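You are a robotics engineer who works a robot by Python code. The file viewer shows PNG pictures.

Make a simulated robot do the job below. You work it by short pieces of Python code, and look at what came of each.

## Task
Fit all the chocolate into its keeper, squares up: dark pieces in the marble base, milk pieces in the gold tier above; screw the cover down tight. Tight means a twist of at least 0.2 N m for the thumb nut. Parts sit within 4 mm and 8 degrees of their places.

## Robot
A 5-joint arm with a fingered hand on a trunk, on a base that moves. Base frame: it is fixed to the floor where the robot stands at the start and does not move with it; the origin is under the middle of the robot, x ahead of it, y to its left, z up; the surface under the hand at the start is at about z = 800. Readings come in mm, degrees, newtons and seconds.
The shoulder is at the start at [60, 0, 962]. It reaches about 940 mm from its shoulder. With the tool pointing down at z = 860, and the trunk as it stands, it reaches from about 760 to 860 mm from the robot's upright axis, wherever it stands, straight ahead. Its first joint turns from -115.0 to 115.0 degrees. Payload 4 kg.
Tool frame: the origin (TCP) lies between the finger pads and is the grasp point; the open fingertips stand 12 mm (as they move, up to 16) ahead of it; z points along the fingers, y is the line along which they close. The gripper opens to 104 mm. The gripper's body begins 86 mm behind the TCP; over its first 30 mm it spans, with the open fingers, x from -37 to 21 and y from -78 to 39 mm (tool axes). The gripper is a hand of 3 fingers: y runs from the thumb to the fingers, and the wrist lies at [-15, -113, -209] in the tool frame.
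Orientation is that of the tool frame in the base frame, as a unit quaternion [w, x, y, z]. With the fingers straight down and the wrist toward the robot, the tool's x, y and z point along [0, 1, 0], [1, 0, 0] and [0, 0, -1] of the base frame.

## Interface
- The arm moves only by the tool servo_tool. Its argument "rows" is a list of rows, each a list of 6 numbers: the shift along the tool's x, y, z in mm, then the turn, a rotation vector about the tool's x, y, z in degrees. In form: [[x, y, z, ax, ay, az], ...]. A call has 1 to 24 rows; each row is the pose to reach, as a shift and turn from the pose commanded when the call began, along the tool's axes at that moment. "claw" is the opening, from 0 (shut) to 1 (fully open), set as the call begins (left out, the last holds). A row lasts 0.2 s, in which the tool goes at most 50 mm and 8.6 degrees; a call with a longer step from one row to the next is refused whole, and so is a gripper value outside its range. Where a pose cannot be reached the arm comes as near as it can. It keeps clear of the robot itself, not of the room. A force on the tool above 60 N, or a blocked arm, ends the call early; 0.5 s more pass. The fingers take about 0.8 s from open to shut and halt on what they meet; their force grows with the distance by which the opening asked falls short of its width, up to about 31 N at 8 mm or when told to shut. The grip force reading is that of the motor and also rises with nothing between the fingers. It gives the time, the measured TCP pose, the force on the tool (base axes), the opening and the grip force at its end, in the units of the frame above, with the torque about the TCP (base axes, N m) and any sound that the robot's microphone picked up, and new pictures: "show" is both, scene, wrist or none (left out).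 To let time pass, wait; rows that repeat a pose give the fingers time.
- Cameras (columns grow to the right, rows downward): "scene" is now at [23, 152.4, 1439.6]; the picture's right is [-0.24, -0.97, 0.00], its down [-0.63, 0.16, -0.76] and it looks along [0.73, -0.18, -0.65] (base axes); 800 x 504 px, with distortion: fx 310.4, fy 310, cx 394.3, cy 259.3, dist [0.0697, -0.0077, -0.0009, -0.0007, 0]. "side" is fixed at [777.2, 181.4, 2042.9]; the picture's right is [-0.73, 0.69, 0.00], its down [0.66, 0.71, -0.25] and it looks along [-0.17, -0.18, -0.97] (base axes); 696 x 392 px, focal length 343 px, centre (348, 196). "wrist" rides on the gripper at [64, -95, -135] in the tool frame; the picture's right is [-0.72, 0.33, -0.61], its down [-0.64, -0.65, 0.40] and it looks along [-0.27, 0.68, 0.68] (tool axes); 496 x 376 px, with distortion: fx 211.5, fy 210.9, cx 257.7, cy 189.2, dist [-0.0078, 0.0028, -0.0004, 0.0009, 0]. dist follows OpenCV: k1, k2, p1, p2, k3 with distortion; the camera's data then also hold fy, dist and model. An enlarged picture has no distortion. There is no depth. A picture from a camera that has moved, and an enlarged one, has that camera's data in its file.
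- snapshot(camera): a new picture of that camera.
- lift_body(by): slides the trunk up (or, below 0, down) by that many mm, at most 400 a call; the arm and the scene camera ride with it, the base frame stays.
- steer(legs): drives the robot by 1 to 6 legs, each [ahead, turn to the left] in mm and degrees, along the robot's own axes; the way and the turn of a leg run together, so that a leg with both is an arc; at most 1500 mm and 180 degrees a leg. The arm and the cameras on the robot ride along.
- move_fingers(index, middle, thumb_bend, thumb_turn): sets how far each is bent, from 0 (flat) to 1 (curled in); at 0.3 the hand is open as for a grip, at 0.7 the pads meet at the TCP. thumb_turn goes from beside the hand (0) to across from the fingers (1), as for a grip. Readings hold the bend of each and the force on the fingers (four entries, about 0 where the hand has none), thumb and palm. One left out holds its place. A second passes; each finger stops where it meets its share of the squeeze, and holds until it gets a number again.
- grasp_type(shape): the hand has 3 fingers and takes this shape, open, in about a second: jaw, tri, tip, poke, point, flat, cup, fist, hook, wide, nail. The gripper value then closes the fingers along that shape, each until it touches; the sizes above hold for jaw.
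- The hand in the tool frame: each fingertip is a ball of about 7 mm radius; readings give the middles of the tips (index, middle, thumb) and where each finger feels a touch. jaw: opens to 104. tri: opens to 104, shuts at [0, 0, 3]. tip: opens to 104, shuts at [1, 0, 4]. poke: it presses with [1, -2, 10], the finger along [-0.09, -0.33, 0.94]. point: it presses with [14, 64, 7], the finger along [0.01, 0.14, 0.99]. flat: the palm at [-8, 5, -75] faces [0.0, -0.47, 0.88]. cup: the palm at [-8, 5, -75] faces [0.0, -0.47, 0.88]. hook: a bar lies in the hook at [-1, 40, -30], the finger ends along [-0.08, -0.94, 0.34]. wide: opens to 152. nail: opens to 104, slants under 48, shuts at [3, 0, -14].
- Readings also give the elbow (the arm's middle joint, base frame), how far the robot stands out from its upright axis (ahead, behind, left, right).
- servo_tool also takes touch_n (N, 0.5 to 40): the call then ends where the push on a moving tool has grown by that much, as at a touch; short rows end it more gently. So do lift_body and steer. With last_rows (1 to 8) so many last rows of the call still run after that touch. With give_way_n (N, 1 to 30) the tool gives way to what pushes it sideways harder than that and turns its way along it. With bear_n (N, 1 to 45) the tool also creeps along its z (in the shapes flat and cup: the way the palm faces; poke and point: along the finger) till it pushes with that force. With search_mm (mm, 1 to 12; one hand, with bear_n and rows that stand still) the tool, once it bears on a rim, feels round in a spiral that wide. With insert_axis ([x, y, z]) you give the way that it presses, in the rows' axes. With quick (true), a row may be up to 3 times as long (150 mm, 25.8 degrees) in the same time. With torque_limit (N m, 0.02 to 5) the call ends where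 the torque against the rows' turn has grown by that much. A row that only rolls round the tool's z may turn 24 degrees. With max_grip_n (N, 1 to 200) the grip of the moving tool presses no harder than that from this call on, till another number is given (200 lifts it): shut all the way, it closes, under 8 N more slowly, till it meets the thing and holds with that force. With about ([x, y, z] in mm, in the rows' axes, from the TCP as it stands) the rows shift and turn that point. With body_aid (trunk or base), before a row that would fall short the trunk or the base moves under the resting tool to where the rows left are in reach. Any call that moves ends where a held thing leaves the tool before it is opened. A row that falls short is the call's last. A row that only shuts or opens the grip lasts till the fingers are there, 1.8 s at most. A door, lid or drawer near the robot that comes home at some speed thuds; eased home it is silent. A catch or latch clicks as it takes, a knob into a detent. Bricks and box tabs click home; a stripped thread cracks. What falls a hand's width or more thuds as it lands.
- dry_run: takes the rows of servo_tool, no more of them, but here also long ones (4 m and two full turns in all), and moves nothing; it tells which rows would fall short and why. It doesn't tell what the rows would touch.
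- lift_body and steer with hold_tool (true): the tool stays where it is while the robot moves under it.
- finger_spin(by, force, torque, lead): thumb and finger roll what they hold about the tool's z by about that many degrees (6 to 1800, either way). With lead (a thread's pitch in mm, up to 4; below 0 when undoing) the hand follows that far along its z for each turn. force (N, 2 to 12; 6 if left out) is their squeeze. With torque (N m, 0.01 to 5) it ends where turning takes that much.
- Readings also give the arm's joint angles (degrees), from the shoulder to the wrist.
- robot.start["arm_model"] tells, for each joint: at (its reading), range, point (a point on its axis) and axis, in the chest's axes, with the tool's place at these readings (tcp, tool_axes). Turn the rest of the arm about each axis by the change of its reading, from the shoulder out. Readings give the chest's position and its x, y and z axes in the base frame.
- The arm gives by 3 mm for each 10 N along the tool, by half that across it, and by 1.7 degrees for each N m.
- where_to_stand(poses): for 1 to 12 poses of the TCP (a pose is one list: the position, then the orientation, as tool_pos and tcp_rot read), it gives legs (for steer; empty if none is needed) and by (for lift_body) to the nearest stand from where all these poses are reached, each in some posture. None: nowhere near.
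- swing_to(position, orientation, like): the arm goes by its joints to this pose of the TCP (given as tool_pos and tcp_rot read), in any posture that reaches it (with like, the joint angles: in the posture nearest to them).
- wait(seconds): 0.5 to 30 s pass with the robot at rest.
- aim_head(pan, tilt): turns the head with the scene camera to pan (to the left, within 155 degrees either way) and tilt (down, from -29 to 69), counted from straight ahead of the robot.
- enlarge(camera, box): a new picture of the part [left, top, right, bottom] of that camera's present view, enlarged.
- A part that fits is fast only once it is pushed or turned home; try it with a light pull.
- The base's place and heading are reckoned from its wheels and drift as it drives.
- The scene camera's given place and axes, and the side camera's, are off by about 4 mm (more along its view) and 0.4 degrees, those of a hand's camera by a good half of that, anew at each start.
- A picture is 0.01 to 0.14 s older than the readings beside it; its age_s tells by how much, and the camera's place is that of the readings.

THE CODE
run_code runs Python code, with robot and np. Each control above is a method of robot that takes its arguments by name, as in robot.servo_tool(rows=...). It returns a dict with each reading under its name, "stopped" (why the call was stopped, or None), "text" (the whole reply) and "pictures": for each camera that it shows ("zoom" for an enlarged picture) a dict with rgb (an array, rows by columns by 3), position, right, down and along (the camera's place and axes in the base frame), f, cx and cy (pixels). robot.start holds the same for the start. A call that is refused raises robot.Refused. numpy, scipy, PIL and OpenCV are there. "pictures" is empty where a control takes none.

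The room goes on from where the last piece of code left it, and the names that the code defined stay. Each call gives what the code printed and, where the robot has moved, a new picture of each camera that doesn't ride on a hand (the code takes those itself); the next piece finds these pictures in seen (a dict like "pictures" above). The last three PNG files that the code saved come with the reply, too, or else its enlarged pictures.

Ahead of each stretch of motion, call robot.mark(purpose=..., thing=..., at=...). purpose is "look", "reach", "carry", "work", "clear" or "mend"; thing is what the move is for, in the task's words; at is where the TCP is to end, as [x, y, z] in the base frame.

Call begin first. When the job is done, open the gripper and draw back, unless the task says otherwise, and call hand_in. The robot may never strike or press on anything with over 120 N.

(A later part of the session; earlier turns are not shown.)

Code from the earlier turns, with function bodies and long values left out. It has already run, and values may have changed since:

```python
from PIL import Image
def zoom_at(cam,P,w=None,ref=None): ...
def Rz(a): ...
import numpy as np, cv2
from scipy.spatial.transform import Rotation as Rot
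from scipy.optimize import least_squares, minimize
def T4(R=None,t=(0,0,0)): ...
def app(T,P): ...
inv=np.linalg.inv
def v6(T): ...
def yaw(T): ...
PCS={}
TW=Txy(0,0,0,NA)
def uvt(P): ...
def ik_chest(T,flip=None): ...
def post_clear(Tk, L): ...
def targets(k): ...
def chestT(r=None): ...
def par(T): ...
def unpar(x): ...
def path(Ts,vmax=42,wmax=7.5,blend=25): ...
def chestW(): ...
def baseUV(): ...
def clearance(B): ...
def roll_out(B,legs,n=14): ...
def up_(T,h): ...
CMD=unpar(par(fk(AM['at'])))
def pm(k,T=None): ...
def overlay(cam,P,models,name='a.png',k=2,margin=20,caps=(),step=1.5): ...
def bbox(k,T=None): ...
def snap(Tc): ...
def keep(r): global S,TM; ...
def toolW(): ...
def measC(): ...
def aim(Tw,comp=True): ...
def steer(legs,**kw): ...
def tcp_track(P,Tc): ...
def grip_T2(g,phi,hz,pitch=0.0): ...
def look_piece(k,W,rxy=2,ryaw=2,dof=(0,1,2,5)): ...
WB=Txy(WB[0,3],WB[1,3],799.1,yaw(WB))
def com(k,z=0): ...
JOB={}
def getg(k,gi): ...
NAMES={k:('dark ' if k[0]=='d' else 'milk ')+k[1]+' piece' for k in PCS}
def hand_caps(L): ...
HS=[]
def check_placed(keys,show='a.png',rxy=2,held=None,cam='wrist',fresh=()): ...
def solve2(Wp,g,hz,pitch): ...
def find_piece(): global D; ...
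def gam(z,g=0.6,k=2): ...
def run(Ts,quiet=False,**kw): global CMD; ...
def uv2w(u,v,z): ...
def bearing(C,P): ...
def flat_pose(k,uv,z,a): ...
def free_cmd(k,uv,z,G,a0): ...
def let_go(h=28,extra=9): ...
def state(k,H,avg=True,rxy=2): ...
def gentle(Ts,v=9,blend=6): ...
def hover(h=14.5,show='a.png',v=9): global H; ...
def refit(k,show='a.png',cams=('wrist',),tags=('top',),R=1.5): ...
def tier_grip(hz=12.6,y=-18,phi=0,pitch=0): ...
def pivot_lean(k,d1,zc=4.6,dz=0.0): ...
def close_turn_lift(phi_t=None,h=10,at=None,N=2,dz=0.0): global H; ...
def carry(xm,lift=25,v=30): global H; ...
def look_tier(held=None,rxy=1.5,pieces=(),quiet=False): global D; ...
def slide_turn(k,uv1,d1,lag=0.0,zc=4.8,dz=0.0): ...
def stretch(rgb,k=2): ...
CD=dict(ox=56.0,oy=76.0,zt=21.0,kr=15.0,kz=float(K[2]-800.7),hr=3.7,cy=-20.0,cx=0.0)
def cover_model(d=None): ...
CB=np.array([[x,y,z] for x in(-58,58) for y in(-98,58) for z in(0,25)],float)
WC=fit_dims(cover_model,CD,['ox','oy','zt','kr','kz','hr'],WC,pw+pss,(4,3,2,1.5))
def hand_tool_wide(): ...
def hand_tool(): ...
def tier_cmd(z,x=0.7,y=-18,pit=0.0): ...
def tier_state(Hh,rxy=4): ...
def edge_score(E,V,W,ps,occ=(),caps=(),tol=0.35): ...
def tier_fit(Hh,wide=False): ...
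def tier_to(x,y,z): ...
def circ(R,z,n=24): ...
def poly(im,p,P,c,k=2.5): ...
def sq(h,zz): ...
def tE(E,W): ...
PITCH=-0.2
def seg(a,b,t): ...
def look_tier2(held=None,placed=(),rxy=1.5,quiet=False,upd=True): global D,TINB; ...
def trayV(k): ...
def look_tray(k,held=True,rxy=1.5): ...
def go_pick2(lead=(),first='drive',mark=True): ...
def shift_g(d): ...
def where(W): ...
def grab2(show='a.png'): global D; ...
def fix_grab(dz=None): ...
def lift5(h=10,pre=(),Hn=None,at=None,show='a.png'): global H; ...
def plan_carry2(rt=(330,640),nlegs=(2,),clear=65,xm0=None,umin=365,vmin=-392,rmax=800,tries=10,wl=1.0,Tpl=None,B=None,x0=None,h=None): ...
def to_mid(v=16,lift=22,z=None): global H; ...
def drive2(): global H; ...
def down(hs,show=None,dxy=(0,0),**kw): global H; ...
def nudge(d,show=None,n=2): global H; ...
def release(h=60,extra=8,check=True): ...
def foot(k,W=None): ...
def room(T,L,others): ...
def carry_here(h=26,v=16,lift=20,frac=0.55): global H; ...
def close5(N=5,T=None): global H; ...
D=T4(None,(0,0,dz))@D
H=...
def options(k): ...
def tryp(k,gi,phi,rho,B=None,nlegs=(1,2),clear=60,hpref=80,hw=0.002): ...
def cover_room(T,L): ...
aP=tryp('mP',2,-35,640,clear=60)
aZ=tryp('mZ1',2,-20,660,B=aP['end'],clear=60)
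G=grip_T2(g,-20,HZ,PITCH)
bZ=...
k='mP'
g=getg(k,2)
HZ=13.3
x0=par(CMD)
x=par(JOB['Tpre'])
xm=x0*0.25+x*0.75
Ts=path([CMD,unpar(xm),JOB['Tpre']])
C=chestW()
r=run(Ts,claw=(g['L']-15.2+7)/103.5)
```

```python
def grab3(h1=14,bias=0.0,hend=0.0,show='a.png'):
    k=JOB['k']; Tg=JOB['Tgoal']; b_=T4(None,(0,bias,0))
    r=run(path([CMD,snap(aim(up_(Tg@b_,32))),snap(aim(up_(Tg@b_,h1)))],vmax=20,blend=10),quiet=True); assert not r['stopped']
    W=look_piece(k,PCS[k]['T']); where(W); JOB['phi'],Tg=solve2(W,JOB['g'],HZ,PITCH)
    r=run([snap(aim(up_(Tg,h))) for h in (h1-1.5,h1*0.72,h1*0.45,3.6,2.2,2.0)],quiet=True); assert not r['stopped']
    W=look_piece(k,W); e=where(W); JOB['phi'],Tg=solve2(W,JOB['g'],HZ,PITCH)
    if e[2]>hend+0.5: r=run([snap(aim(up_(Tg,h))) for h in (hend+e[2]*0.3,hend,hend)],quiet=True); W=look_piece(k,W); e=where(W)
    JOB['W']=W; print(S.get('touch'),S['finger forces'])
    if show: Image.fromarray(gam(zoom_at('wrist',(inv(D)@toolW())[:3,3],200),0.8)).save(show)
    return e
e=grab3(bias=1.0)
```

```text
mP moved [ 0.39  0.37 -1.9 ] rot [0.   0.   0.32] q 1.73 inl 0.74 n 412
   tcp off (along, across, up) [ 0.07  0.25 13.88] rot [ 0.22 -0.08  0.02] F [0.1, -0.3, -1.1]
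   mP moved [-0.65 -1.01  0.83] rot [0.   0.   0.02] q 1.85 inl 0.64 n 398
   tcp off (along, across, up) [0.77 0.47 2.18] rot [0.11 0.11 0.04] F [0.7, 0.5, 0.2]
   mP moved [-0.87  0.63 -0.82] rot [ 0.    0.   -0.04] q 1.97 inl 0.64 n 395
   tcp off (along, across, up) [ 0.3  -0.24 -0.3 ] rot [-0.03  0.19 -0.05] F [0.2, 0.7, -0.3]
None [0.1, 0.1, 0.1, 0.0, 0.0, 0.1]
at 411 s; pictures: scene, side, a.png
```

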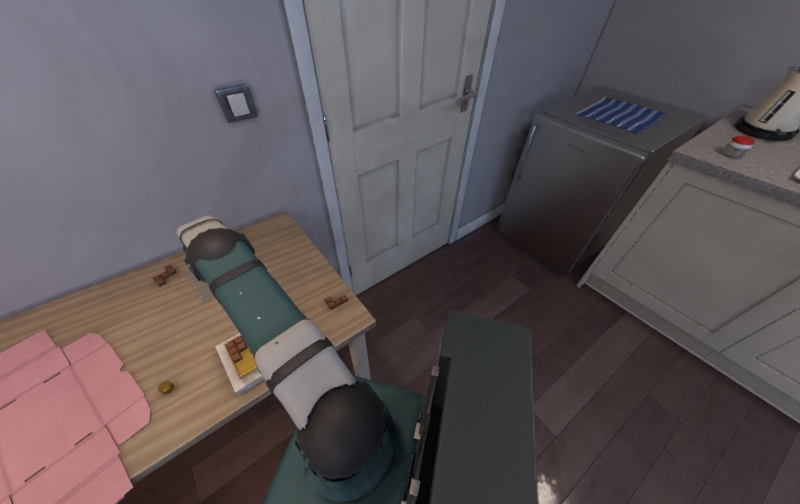

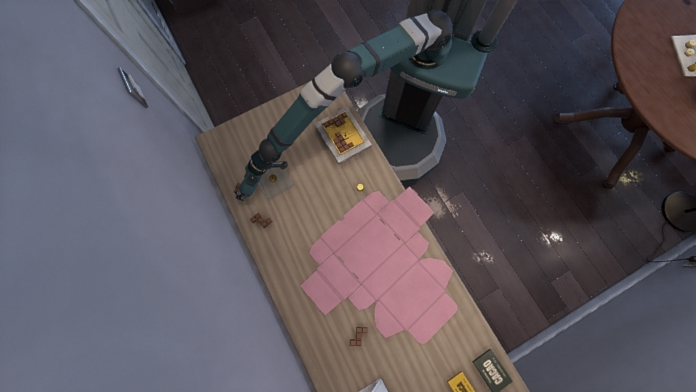

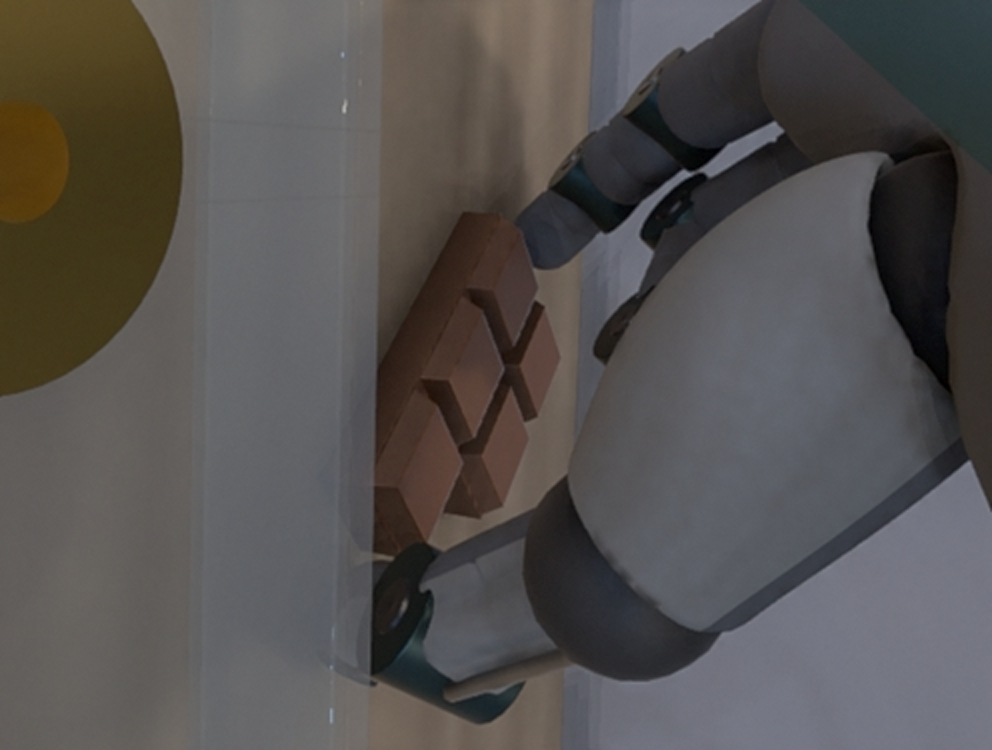

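```python
print(close5(T=snap(up_(CMD,-0.3))))
def slide_path(k,pts,zc=4.8,dz=0.0,v=13,w=3.8):
    from scipy.ndimage import uniform_filter1d
    Wn=toolW()@H; c=app(Wn,com(k)); uv0=uvt(c); a=yaw(Wn); W0=flat_pose(k,uv0,app(Wn,com(k,0))[2],a); G0=inv(W0)@toolW(); z=W0[2,3]
    ax=G0[:3,1]*[1,1,0]; ax/=np.linalg.norm(ax); p=app(G0,[0,0,zc])
    G=lambda d:T4(None,p)@T4(Rot.from_rotvec(ax*d,degrees=True).as_matrix())@T4(None,-p)@G0
    X=np.vstack([np.r_[uv0,0],pts]); cl=lambda X:np.r_[0,np.cumsum(np.maximum(np.linalg.norm(np.diff(X[:,:2],axis=0),axis=1)/v,np.abs(np.diff(X[:,2]))/w))]
    c_=cl(X); s=np.linspace(0,c_[-1],200); Xd=np.stack([np.interp(s,c_,X[:,j]) for j in range(3)],1); m=12
    Xd=uniform_filter1d(np.vstack([2*Xd[0]-Xd[m:0:-1],Xd,2*Xd[-1]-Xd[-2:-m-2:-1]]),2*m+1,axis=0)[m:-m]; c_=cl(Xd)
    n=int(np.ceil(c_[-1]+2)); i=np.arange(n); sp=np.minimum(1,np.minimum(i+0.7,n-i-0.5)/3); s=np.cumsum(sp)/sp.sum()*c_[-1]; out=[]
    for si in s:
        x=[np.interp(si,c_,Xd[:,j]) for j in range(3)]; T,a=free_cmd(k,x[:2],z+dz*min(1,si/3),G(x[2]),a); out.append(T)
    return out,inv(G(x[2])),flat_pose(k,x[:2],z,a)
Ts,Hn,Wend=slide_path(k,[(886,-175,0),(882,-245,6),(830,-280,20),(685,-287,57)])
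Cm=lambda T:chestW()@T4(None,measC()[:3,3]-CMD[:3,3])@T
print(len(Ts),yaw(inv(TW)@Wend),[round(par(T)[0]) for T in Ts[::3]],all(ik_chest(T)[0] is not None for T in Ts)); print([cover_room(Cm(T),g['L']).min() for T in Ts])
```

```text
t 412.4 stop None F [0.18, 0.02, 1.15] w 55.4 grip 5.1 ff [4.0, 0.0, 0.0, 0.0, 3.9, 0.1] q [32.5, 73.1, 0.0, 53.9, 0.0, 3.4, -49.5] touch [[1.2, 27.6, 4.3], None, [0.6, -30.9, 5.3]]
   track err (world) [-4.32  3.15 -3.63] [ 0.08  0.01 -0.52]
   t 412.4 com in tool [-0.41  3.33  7.45] (free [-0.75  3.83  8.16] ) rot [0.78 0.03 0.41] z 799.2 inl 0.80/572 w 55.4 F 5.1 4.0 3.9
   tcp over piece bottom 12.8
True
27 -37.55688567528064 [803, 804, 804, 799, 772, 737, 698, 660, 623] True
[np.float64(4.8), np.float64(5.0), np.float64(5.2), np.float64(5.3), np.float64(5.2), np.float64(9.6), np.float64(17.3), np.float64(24.2), np.float64(31.0), np.float64(33.1), np.float64(34.7), np.float64(36.7), np.float64(40.7), np.float64(46.2), np.float64(51.9), np.float64(57.5), np.float64(62.4), np.float64(67.2), np.float64(67.7), np.float64(64.7), np.float64(63.3), np.float64(63.1), np.float64(64.7), np.float64(68.3), np.float64(72.6), np.float64(75.6), np.float64(76.7)]
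at 412 s; pictures: scene, side, 2871_zoom.png, 2872_zoom.png
```

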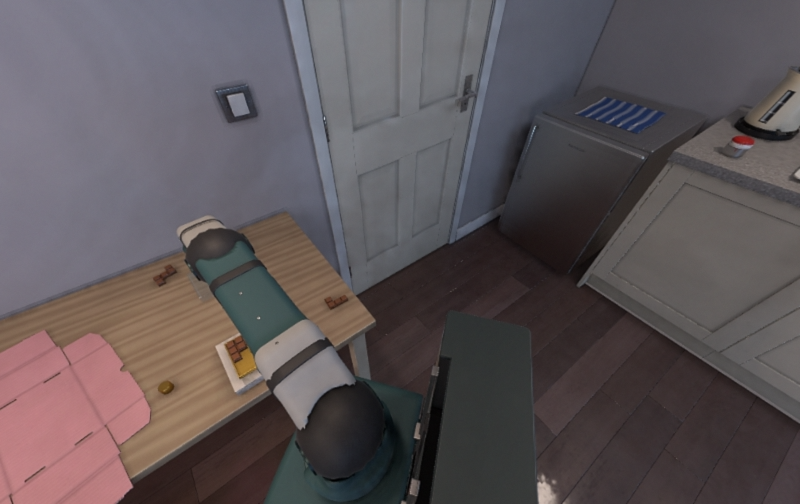

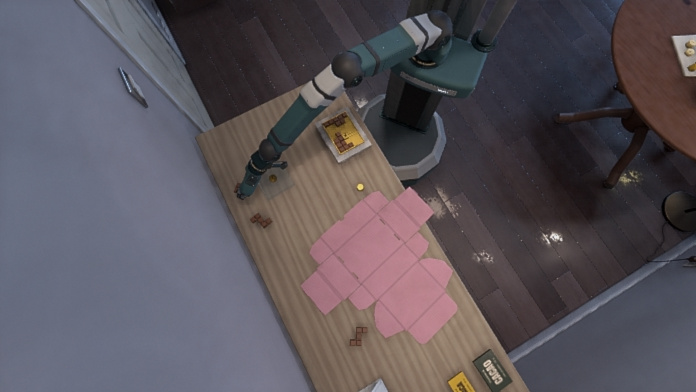

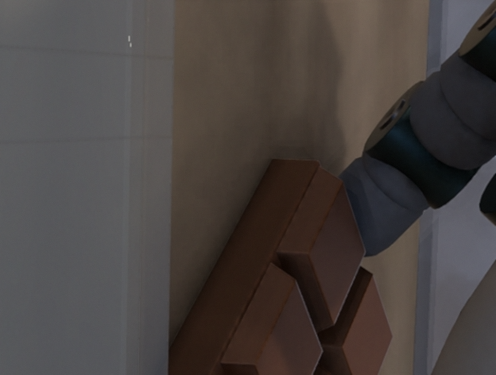

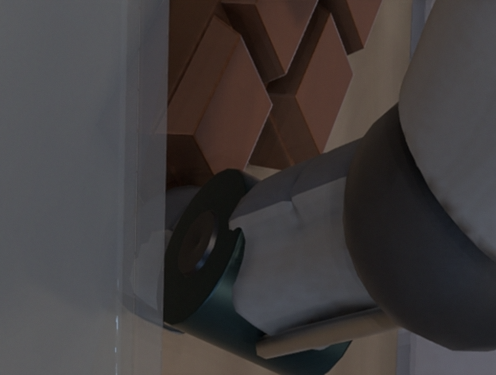

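```python
robot.mark(purpose='carry',thing=NAMES[k],at=[float(a) for a in (chestT()@Ts[-1])[:3,3]])
T1,H1,W1=slide_path(k,[(886,-175,0),(883,-235,3),(865,-268,9)])
r=run(T1); assert not r['stopped']; HS.clear(); H=state(k,H1,rxy=2.5); tl=lambda:v6(inv(T4(Rz(yaw(toolW()@H))))@T4((toolW()@H)[:3,:3]))[3:5]; print(inv(H)[2,3],tl(),uvt(app(toolW()@H,com(k))))
if inv(H)[2,3]<15 and S['finger_force']>2:
    T2,H2,W2=slide_path(k,[(800,-282,17),(685,-287,49)]); r=run(T2); assert not r['stopped']; HS.clear(); H=state(k,H2,rxy=2.5); print(inv(H)[2,3],tl(),uvt(app(toolW()@H,com(k))),yaw(inv(TW)@toolW()@H))
Image.fromarray(gam(zoom_at('wrist',(inv(D)@toolW())[:3,3],200),0.8)).save('a.png')
```

```text
t 415.6 stop None F [0.0, -0.7, 0.5] w 54.0 grip 5.0 ff [4.6, 0.0, 0.0, 0.0, 4.4, 0.0] q [43.0, 71.7, 0.0, 54.2, 0.0, 9.1, -39.0] touch [[-0.1, 27.4, 5.0], None, [0.8, -30.1, 3.1]]
   track err (world) [-3.08  2.81 -0.28] [-0.32 -0.2  -0.11]
   t 415.6 com in tool [-0.32  3.42  7.28] (free [-0.54  3.74  7.74] ) rot [ 2.6  -0.48 -1.07] z 802.4 inl 0.85/600 w 54.0 F 5.0 4.6 4.4
13.237623581233219 [ 2.51 -1.05] [ 866.37 -267.34]
  t 419.3 stop None F [0.5, 0.1, 3.6] w 44.9 grip 5.5 ff [5.0, 0.0, 0.0, 0.0, 4.8, 0.0] q [50.4, 48.9, 0.0, 106.6, 0.0, -18.5, 34.2] touch [[-0.5, 28.1, 5.2], None, [-0.3, -29.7, 3.9]]
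   track err (world) [-1.35 -2.35 -0.78] [-0.33  0.14 -0.15]
   t 419.3 com in tool [-1.61  3.78  8.16] (free [-1.6   3.77  8.13] ) rot [-0.19 -0.01  0.75] z 801.3 inl 0.92/428 w 44.9 F 5.5 5.0 4.8
15.106991713966137 [-0.16 -0.11] [ 686.8  -290.82] -38.26414828247085
at 419 s; pictures: scene, side, a.png
```

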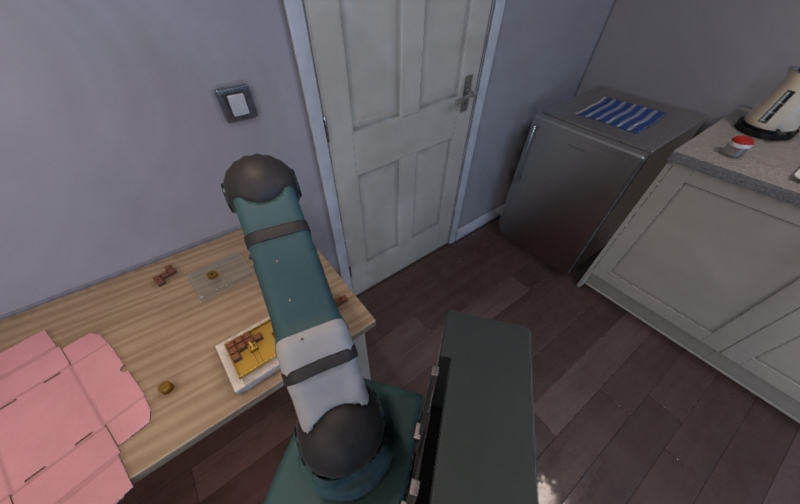

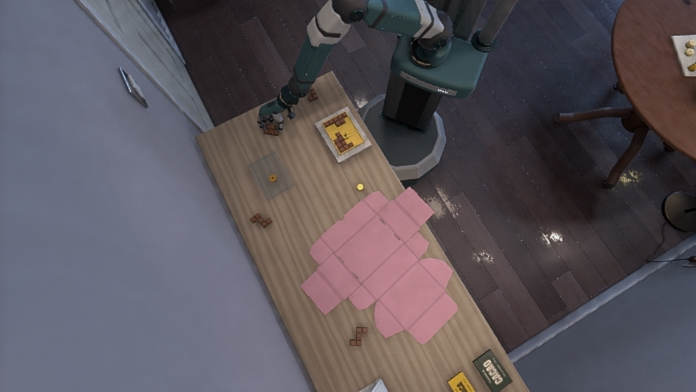

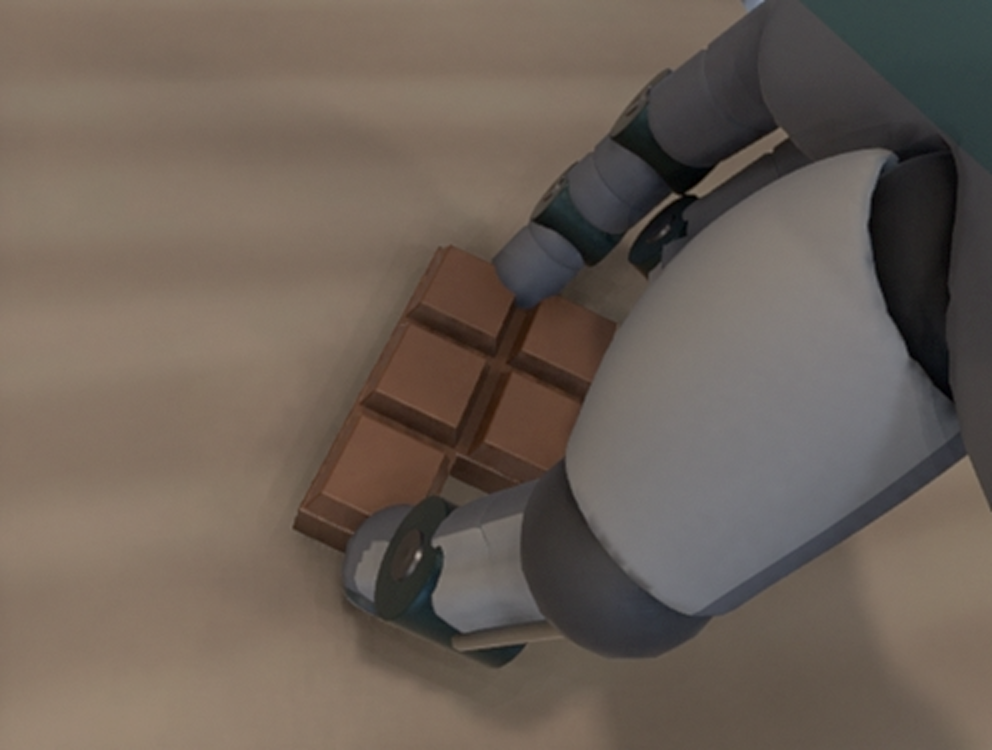

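```python
let_go(h=62,extra=10); PCS['mP']['T'][2,3]=800.7; print(uvt(app(PCS['mP']['T'],com('mP'))),yaw(inv(TW)@PCS['mP']['T']))
k='mZ1'; HZ=13.0; aZ=tryp(k,2,-20,660,clear=60); g=getg(k,2)
JOB.update(k=k,g=g,ti=0,phi=-20,pick=aZ,Tpre=snap(inv(aZ['C'])@up_(PCS[k]['T']@grip_T2(g,-20,HZ,PITCH),58)))
print(tcp_track(aZ['P'],CMD)[::4].round(0).tolist())
go_pick2()
```

```text
mP moved [-0.19 -0.29  0.33] rot [0.   0.   0.17] q 1.94 inl 0.78 n 278
[ 686.69 -291.14] -38.097555043075054
legs [[15.5, 21.53], [246.9, 29.07]] end [108.  19.  89.] rho 660 q1 53 az 35.6 clear 60 cost 4.5
    phi -20 [ 792.  -53. -299.  138.  -31.] [ 53.04  75.78   0.    44.14   0.    18.51 -30.93] True
[[684.0, -287.0, 878.0], [690.0, -214.0, 878.0], [688.0, -141.0, 878.0], [678.0, -68.0, 878.0], [672.0, 44.0, 878.0], [659.0, 196.0, 878.0], [624.0, 344.0, 878.0], [568.0, 485.0, 878.0]]
  t 424.9 stop None F [-0.1, -0.7, -0.1] w 71.0 grip 0.1 ff [0.1, 0.0, 0.1, 0.0, 0.0, 0.1] q [50.3, 40.2, 0.0, 109.0, 0.0, -12.1, 34.1] touch None
   base [112.07  21.69  88.74] track [-4.55  0.81 -1.78]
  t 427.7 stop None F [-0.1, 0.8, -0.4] w 72.4 grip 0.1 ff [0.0, 0.1, 0.0, 0.1, 0.0, 0.0] q [53.0, 67.8, 0.0, 50.5, 0.0, 19.8, -31.2] touch None
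   track err (world) [-3.71 -0.02 -0.81] [-0.29 -0.27 -0.22]
   mZ1 moved [-2.16  1.19 -0.12] rot [0.   0.   0.26] q 2.03 inl 0.92 n 460
   mZ1 moved [-0.05 -0.03  0.13] rot [0.   0.   0.01] q 0.00 inl 0.91 n 466
   phi -20.0 [ 52.94  75.17   0.    45.2    0.    18.37 -30.78]
at 428 s; pictures: scene, side, a.png
```

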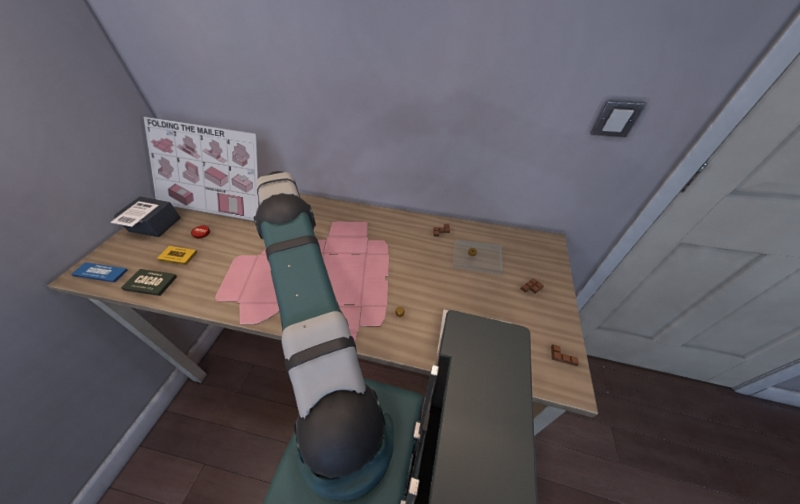

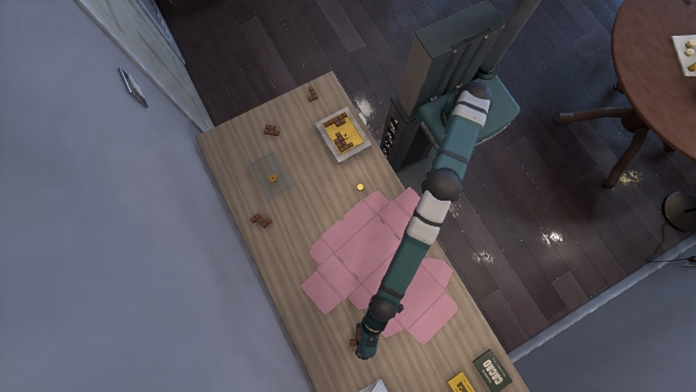

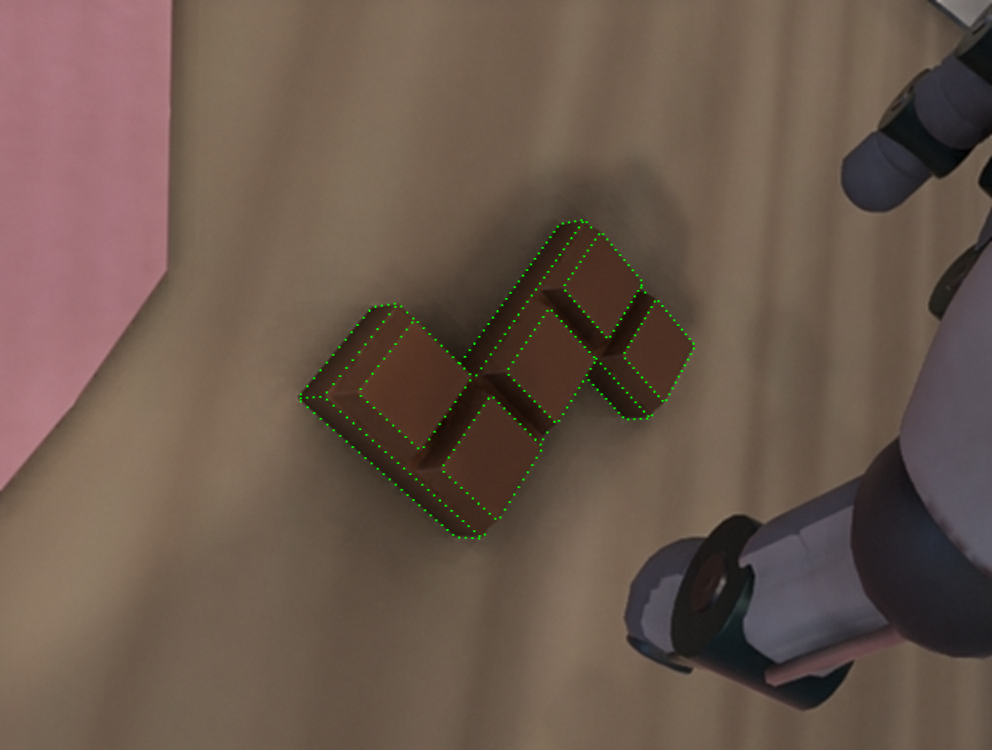

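```python
e=grab2(); print(S.get('touch'),S['finger forces'])
```

```text
mZ1 moved [-1.24  1.08 -0.85] rot [ 0.    0.   -0.11] q 1.92 inl 0.78 n 431
   tcp off (along, across, up) [-0.03 -0.1   3.55] rot [ 0.18  0.24 -0.06] F [0.3, 0.3, 0.4]
   mZ1 moved [ 0.36 -0.32  1.92] rot [ 0.    0.   -0.13] q 1.88 inl 0.76 n 429
   tcp off (along, across, up) [-0.07 -0.19  0.  ] rot [-0.26 -0.25 -0.03] F [-0.4, 0.6, 0.2]
[None, None, [3.7, -47.4, 10.7]] [0.0, 0.0, 0.1, 0.1, 0.4, 0.1]
at 430 s; pictures: scene, side, a.png
```

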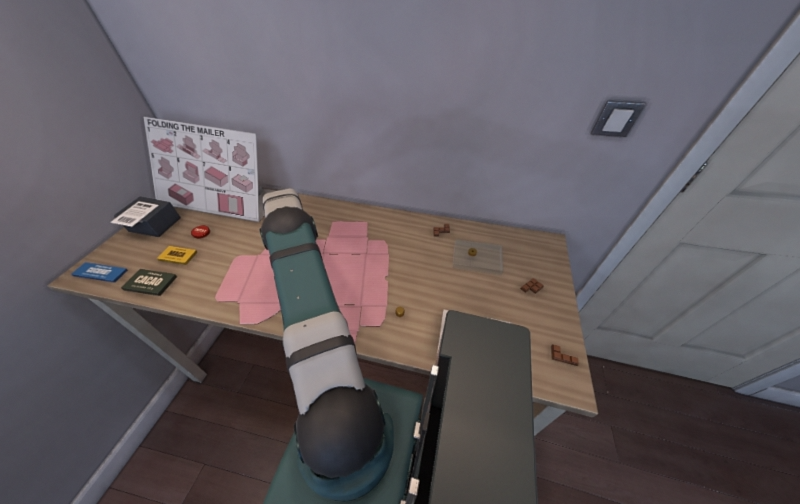

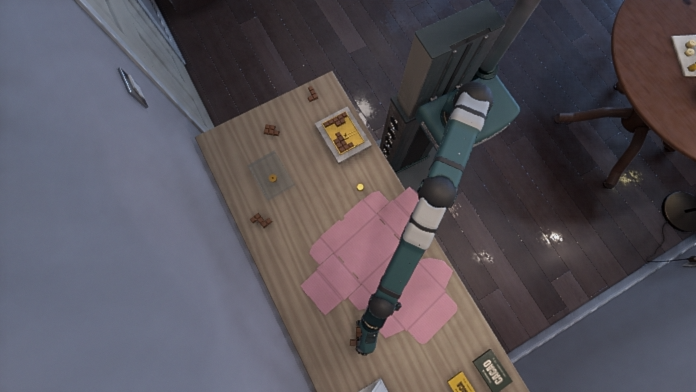

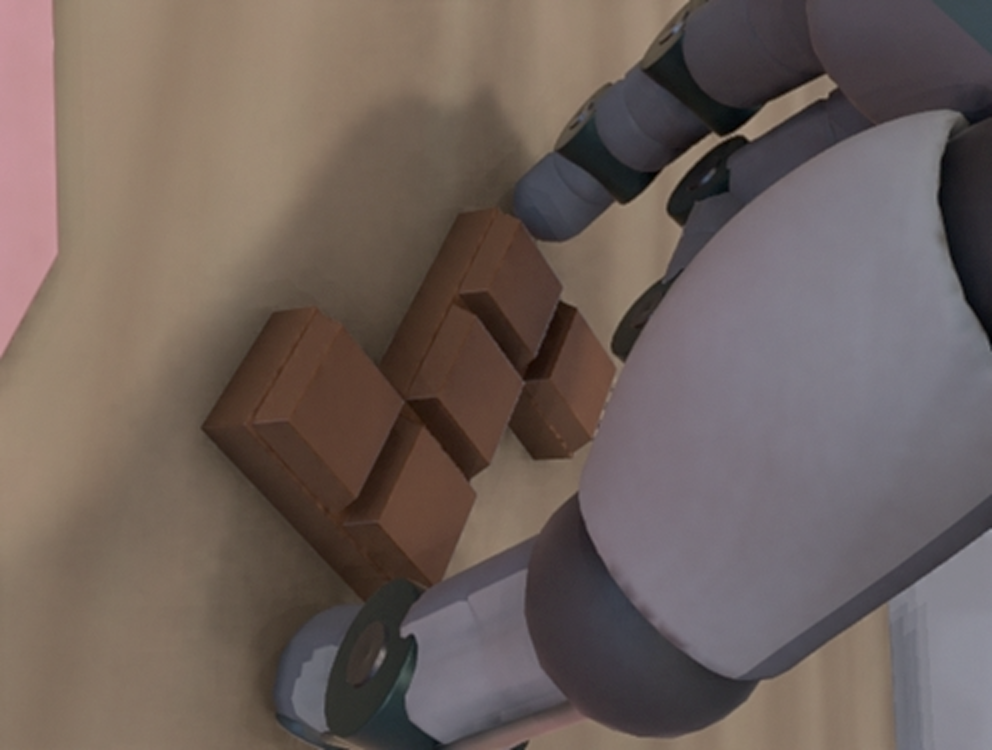

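```python
if close5(T=snap(up_(CMD,-0.4))): 
    lift5(10)
    bZ=plan_carry2(rt=(330,640),nlegs=(2,3),clear=60,tries=14)
```

```text
t 431.9 stop None F [-0.29, -0.55, 0.8] w 54.6 grip 4.7 ff [4.2, 0.0, 0.1, 0.0, 4.5, 0.0] q [52.9, 73.8, 0.0, 48.6, 0.0, 15.9, -31.1] touch [[0.1, 31.0, 4.6], None, [1.5, -31.2, 5.9]]
   track err (world) [-4.58  0.22  0.69] [-0.22 -0.28 -0.1 ]
   t 431.9 com in tool [2.25 0.57 4.67] (free [2.17 0.71 4.87] ) rot [0.35 0.11 0.03] z 802.5 inl 0.81/576 w 54.6 F 4.7 4.2 4.5
   tcp over piece bottom 12.2
   t 433.0 com in tool [2.24 0.68 4.93] (free [1.93 1.21 5.65] ) rot [ 0.28 -0.15 -0.28] z 811.5 inl 0.71/588 w 54.3 F 4.9 4.1 3.9
   tcp over piece bottom 12.4 [[0.4, 29.3, 3.7], None, [0.7, -30.3, 3.7]] tilt [ 0.63 -0.02]
legs [[-23.8, -0.88], [-84.5, -22.97], [-821.9, 59.85]] end [ 160. -866.  125.] rho 640 q1 58 az 67.0 clear 56 cost 8.0 xm [741. -55.] from [ 789.  -53. -289.  138.  -31.] to [ 766.  -58. -217.  139.  -31.]
   track [758. 539.] [[735.0, 488.0], [736.0, 481.0], [738.0, 474.0], [739.0, 467.0], [740.0, 459.0], [754.0, 430.0], [787.0, 356.0], [814.0, 279.0], [834.0, 200.0], [847.0, 119.0], [774.0, 93.0], [661.0, 73.0], [556.0, 28.0], [463.0, -38.0], [387.0, -124.0]] [ 430. -110.]
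at 433 s; pictures: scene, side, a.png
```

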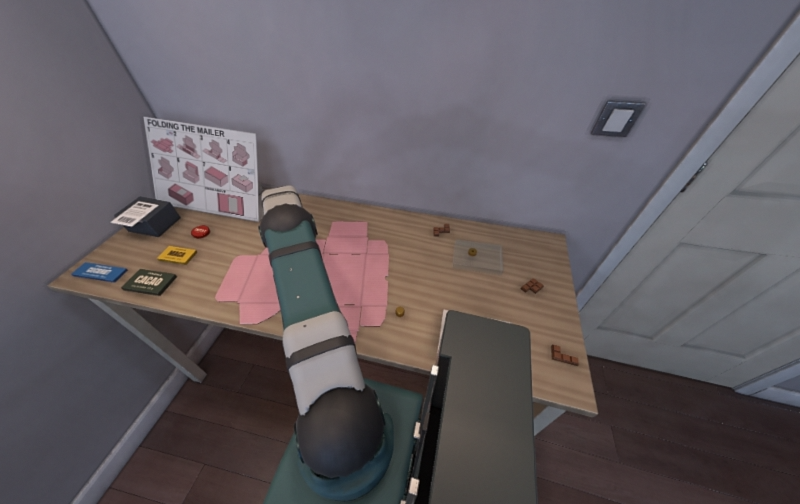

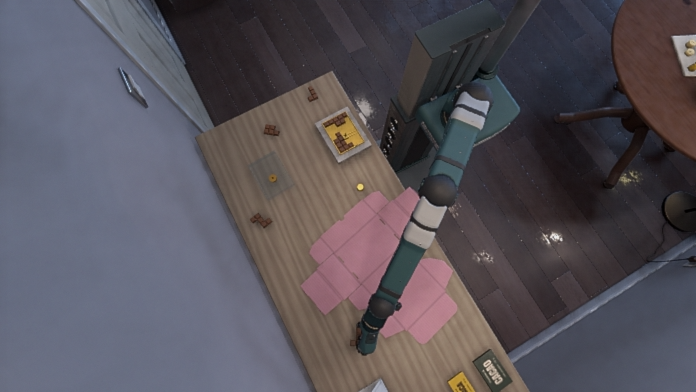

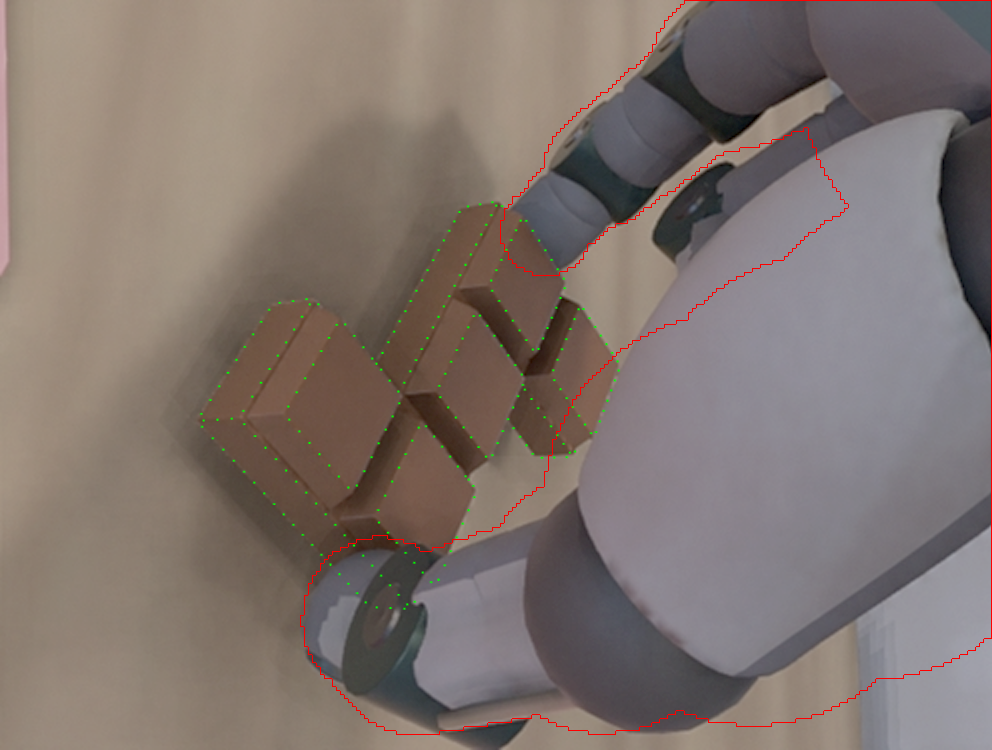

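```python
B=baseUV()
f=lambda x:np.r_[(roll_out(B,x.reshape(2,2))[-1]-bZ['end'])*[1,1,10],(x[0]+108)*0.01]
s=least_squares(f,np.array([-108,-23.8,-822,59.85])); legs=s.x.reshape(2,2).round(2).tolist(); P=roll_out(B,np.array(legs)); print(legs,P[-1],clearance(P).round(0))
```

```text
[[-108.0, -23.35], [-822.49, 59.35]] [ 159.64 -866.43  124.74] [ 57.  53.  50.  51.  54.  61.  68.  75.  79.  78.  77.  76.  76.  76.  77.  76.  65.  59.  58.  62.  66.  73.  86. 103. 124. 148. 174. 203. 233.]
at 433 s; pictures: none, as the robot has not moved
```

```python
JOB['place']['legs']=legs; to_mid(v=12,lift=35)
if inv(H)[2,3]<14 and S['finger_force']>3: drive2()
```

```text
t 435.4 com in tool [2.66 0.82 5.05] (free [2.51 1.13 5.46] ) rot [-0.09  0.07  0.58] z 881.6 inl 0.71/595 w 54.6 F 5.1 4.1 3.8
   tcp over bottom 12.6 [[1.4, 29.5, 4.2], None, [0.8, -28.2, 5.5]]
  t 441.5 stop None F [0.4, 0.0, -0.2] w 54.5 grip 4.6 ff [4.0, 0.0, 0.0, 0.1, 3.8, 0.0] q [55.0, 55.5, 0.0, 70.6, 0.0, 12.6, -31.6] touch [[1.1, 29.4, 4.0], None, [1.2, -29.3, 5.8]]
    ['cut short: leg 2']
   base [ 160.57 -877.57  123.84] track [ 0.36  3.89 -2.78]
   t 441.5 com in tool [2.65 0.88 4.86] (free [2.46 1.24 5.33] ) rot [-0.4  -0.13  0.17] z 881.6 inl 0.91/580 w 54.5 F 4.6 4.0 3.8
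   tcp over bottom 12.5
   tier seen off by [ 5.67 -5.74  0.77 -0.38] tilt [-0.01  0.13] q 1.76 score 0.78/0.94 (5) inl 0.75 n 824 alone-joint [ 0.35  0.09 -0.24 -0.01]
   mS2 not seen
   mT not seen
   mI err [ 0.37  0.28 -0.59] inl 0.77 n 331 | free [ 2.6   0.93 -1.78  0.82 -0.53 -0.83] inl 0.84
   mS1 err [-0.53 -0.11 -0.03] inl 0.83 n 453 | free [ 0.31  0.29 -0.9   0.29 -0.29  0.01] inl 0.89
   spot [-0.2  -0.02] 0.05 gaps {'mT': 0.64, None: 0.8, 'mZ2': 0.75, 'mL': 0.77} least later 0.52
   lean needed 0.32 err [-41.54 -26.46  47.5   -0.    -0.39   2.92]
at 442 s; pictures: scene, side, a.png
```

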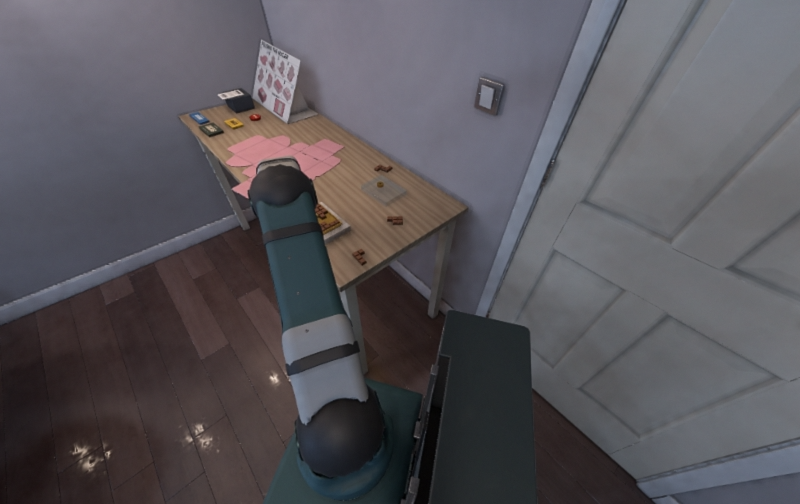

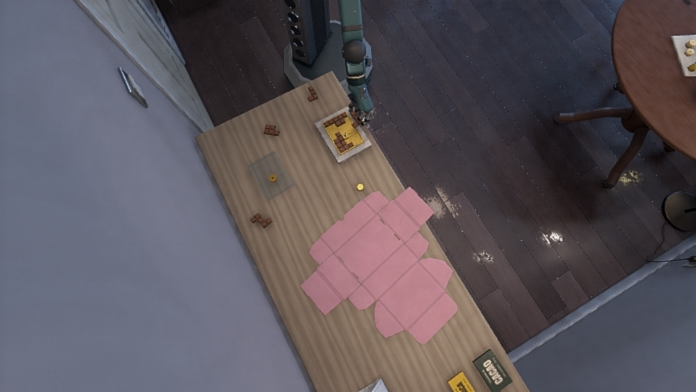

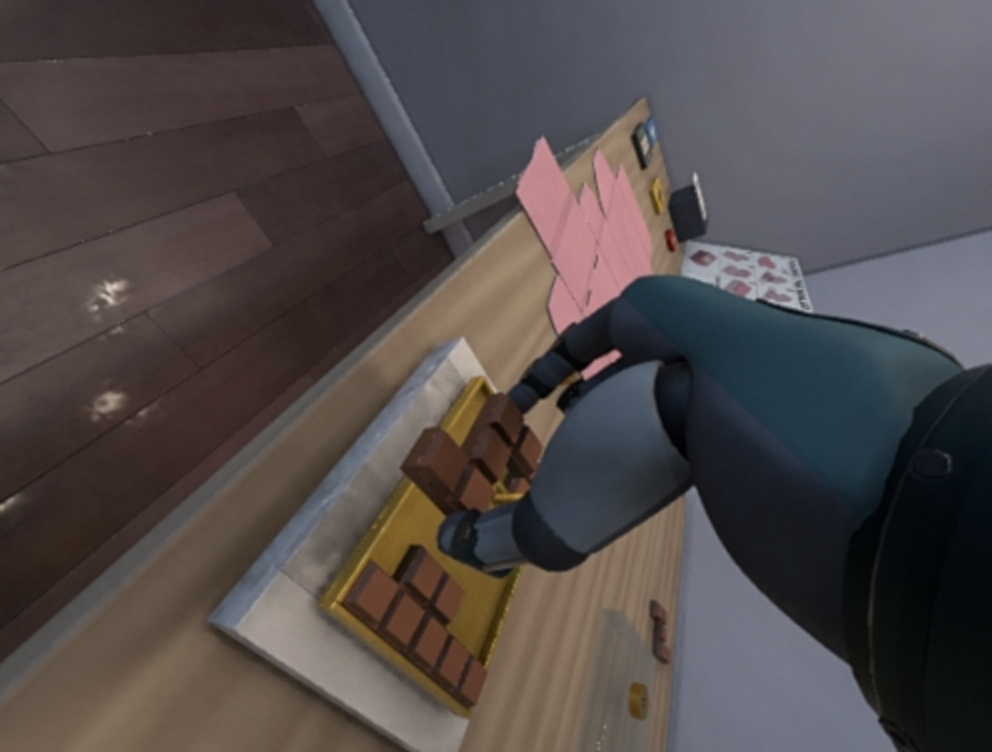

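```python
print(post_clear(inv(WB)@JOB['Wt']@inv(H),JOB['g']['L']+8))
hover(14.8,v=10); check_placed(['mT','mS2'],show=None,rxy=0,held=(k,H))
```

```text
10.848784592562886
  t 444.0 stop None F [-0.2, 0.5, -0.7] w 54.5 grip 4.9 ff [4.0, 0.1, 0.1, 0.0, 3.7, 0.0] q [57.2, 66.9, 0.0, 53.6, 0.0, 18.2, -30.5] touch [[0.8, 30.0, 4.5], None, [1.0, -29.5, 5.7]]
   track err (world) [-3.69 -0.83 -1.88] [-0.12 -0.09  0.04]
   t 444.0 com in tool [2.66 0.89 4.9 ] (free [2.49 1.22 5.35] ) rot [-0.09 -0.28  0.12] z 848.8 inl 0.95/573 w 54.5 F 4.9 4.0 3.7
   tier seen off by [-0.12 -0.76  0.65 -0.12] tilt [-0.03  0.13] q 0.00 score 0.86/0.96 (5) inl 0.64 n 895 alone-joint [-0.16 -0.05  0.1  -0.06]
   err [-0.15  0.96 15.01  0.03  0.27 -0.03] tcp over bottom 12.5
   mT err [-0.38  0.17  0.41] inl 1.00 n 24 | free [-1.61 -0.94  0.99 -0.98 -0.24  0.1 ] inl 1.00
   mS2 not seen
at 444 s; pictures: scene, side, a.png
```

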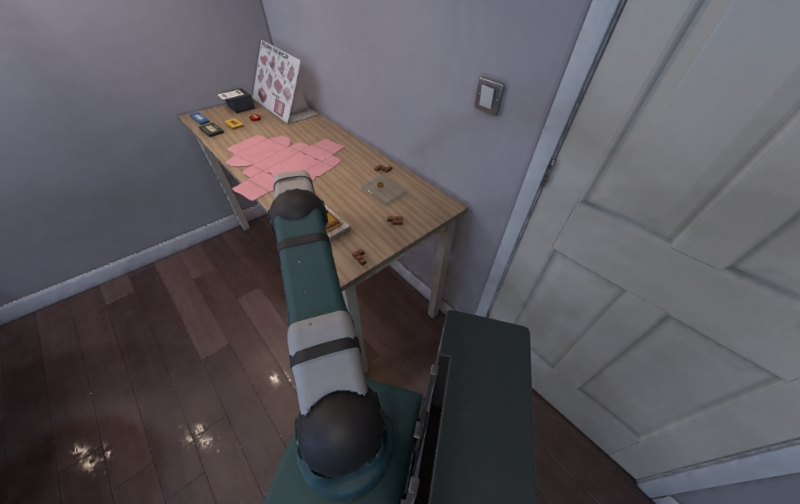

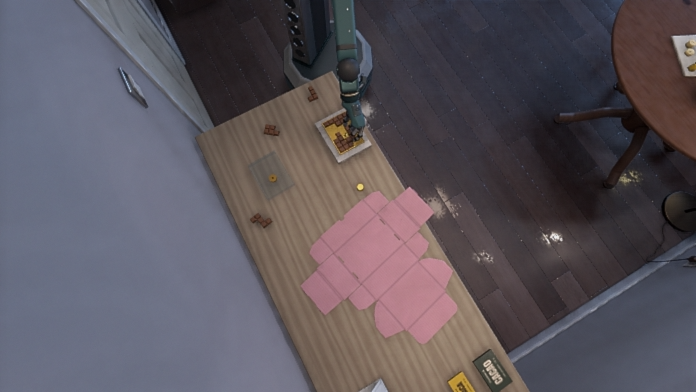

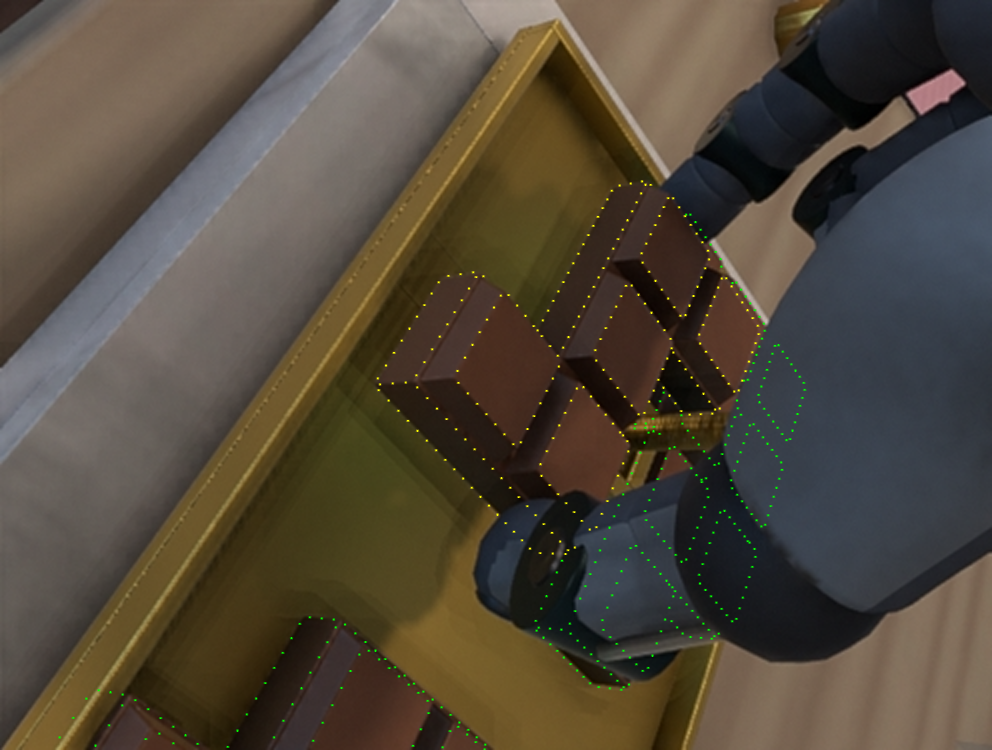

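```python
e=down([14.3,13,11.2,9.6,8.7,8.5],None,dxy=(0,0.15))
if abs(e[0])<0.45 and abs(e[1])<0.6: e=down([7.8,6.3,4.3,2.4,1.2,1.0],'a.png',touch_n=2.5)
```

```text
t 445.2 stop None F [0.2, 0.8, 0.0] w 54.5 grip 5.1 ff [4.0, 0.0, 0.0, 0.1, 3.8, 0.0] q [57.2, 67.3, 0.0, 53.8, 0.0, 17.6, -30.5] touch [[0.2, 29.4, 3.9], None, [1.8, -28.6, 5.4]]
   track err (world) [-4.82 -2.82 -2.93] [-0.06  0.01 -0.01]
   t 445.2 com in tool [2.58 0.97 5.04] (free [2.42 1.27 5.45] ) rot [ 0.02 -0.06  0.02] z 840.5 inl 0.93/569 w 54.5 F 5.1 4.0 3.8
   tier seen off by [-1.46 -1.56 -0.68 -0.18] tilt [-0.32  0.66] q 0.00 score 0.75/0.80 (5) inl 0.71 n 866 alone-joint [-0.06 -0.05 -0.21 -0.1 ]
   err [ 0.43 -0.23  7.95  0.29 -0.3   0.22] tcp over bottom 12.6
  t 446.6 stop None F [-0.4, -0.1, -0.2] w 54.5 grip 5.2 ff [4.0, 0.0, 0.1, 0.0, 3.6, 0.1] q [57.2, 68.0, 0.0, 53.8, 0.0, 16.9, -30.5] touch [[0.9, 29.7, 3.7], None, [0.9, -29.1, 4.9]]
   track err (world) [-3.71 -2.23 -0.66] [-0.37 -0.32 -0.14]
   t 446.6 com in tool [2.52 1.1  5.22] (free [2.36 1.37 5.59] ) rot [0.09 0.06 0.1 ] z 836.3 inl 0.84/571 w 54.5 F 5.2 4.0 3.6
   tier seen off by [ 4.6   1.22 -4.55  0.06] tilt [-0.27  0.17] q 0.00 score 0.60/0.59 (5) inl 0.50 n 719 alone-joint [-0.28 -0.08  0.   -0.16]
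Traceback (most recent call last):
  File "code247", line 2, in <module>
    if abs(e[0])<0.45 and abs(e[1])<0.6: e=down([7.8,6.3,4.3,2.4,1.2,1.0],'a.png',touch_n=2.5)
                                           ~~~~^^^^^^^^^^^^^^^^^^^^^^^^^^^^^^^^^^^^^^^^^^^^^^^
  File "code192", line 5, in down
    H=state(k,H); look_tray(k); e=err(k,JOB['Wt'],toolW()@H); print('   err',e,'tcp over bottom %.1f'%inv(H)[2,3])
                  ~~~~~~~~~^^^
  File "code181", line 18, in look_tray
    def look_tray(k,held=True,rxy=1.5): look_tier2((k,H) if held else None,PLACED,rxy=rxy)
                                        ~~~~~~~~~~^^^^^^^^^^^^^^^^^^^^^^^^^^^^^^^^^^^^^^^^
  File "code181", line 15, in look_tier2
    assert s1>0.6,s1
           ^^^^^^
AssertionError: 0.5875823982032805
at 447 s; pictures: scene, side, 3017_zoom.png, 3018_zoom.png, 3019_zoom.png
```

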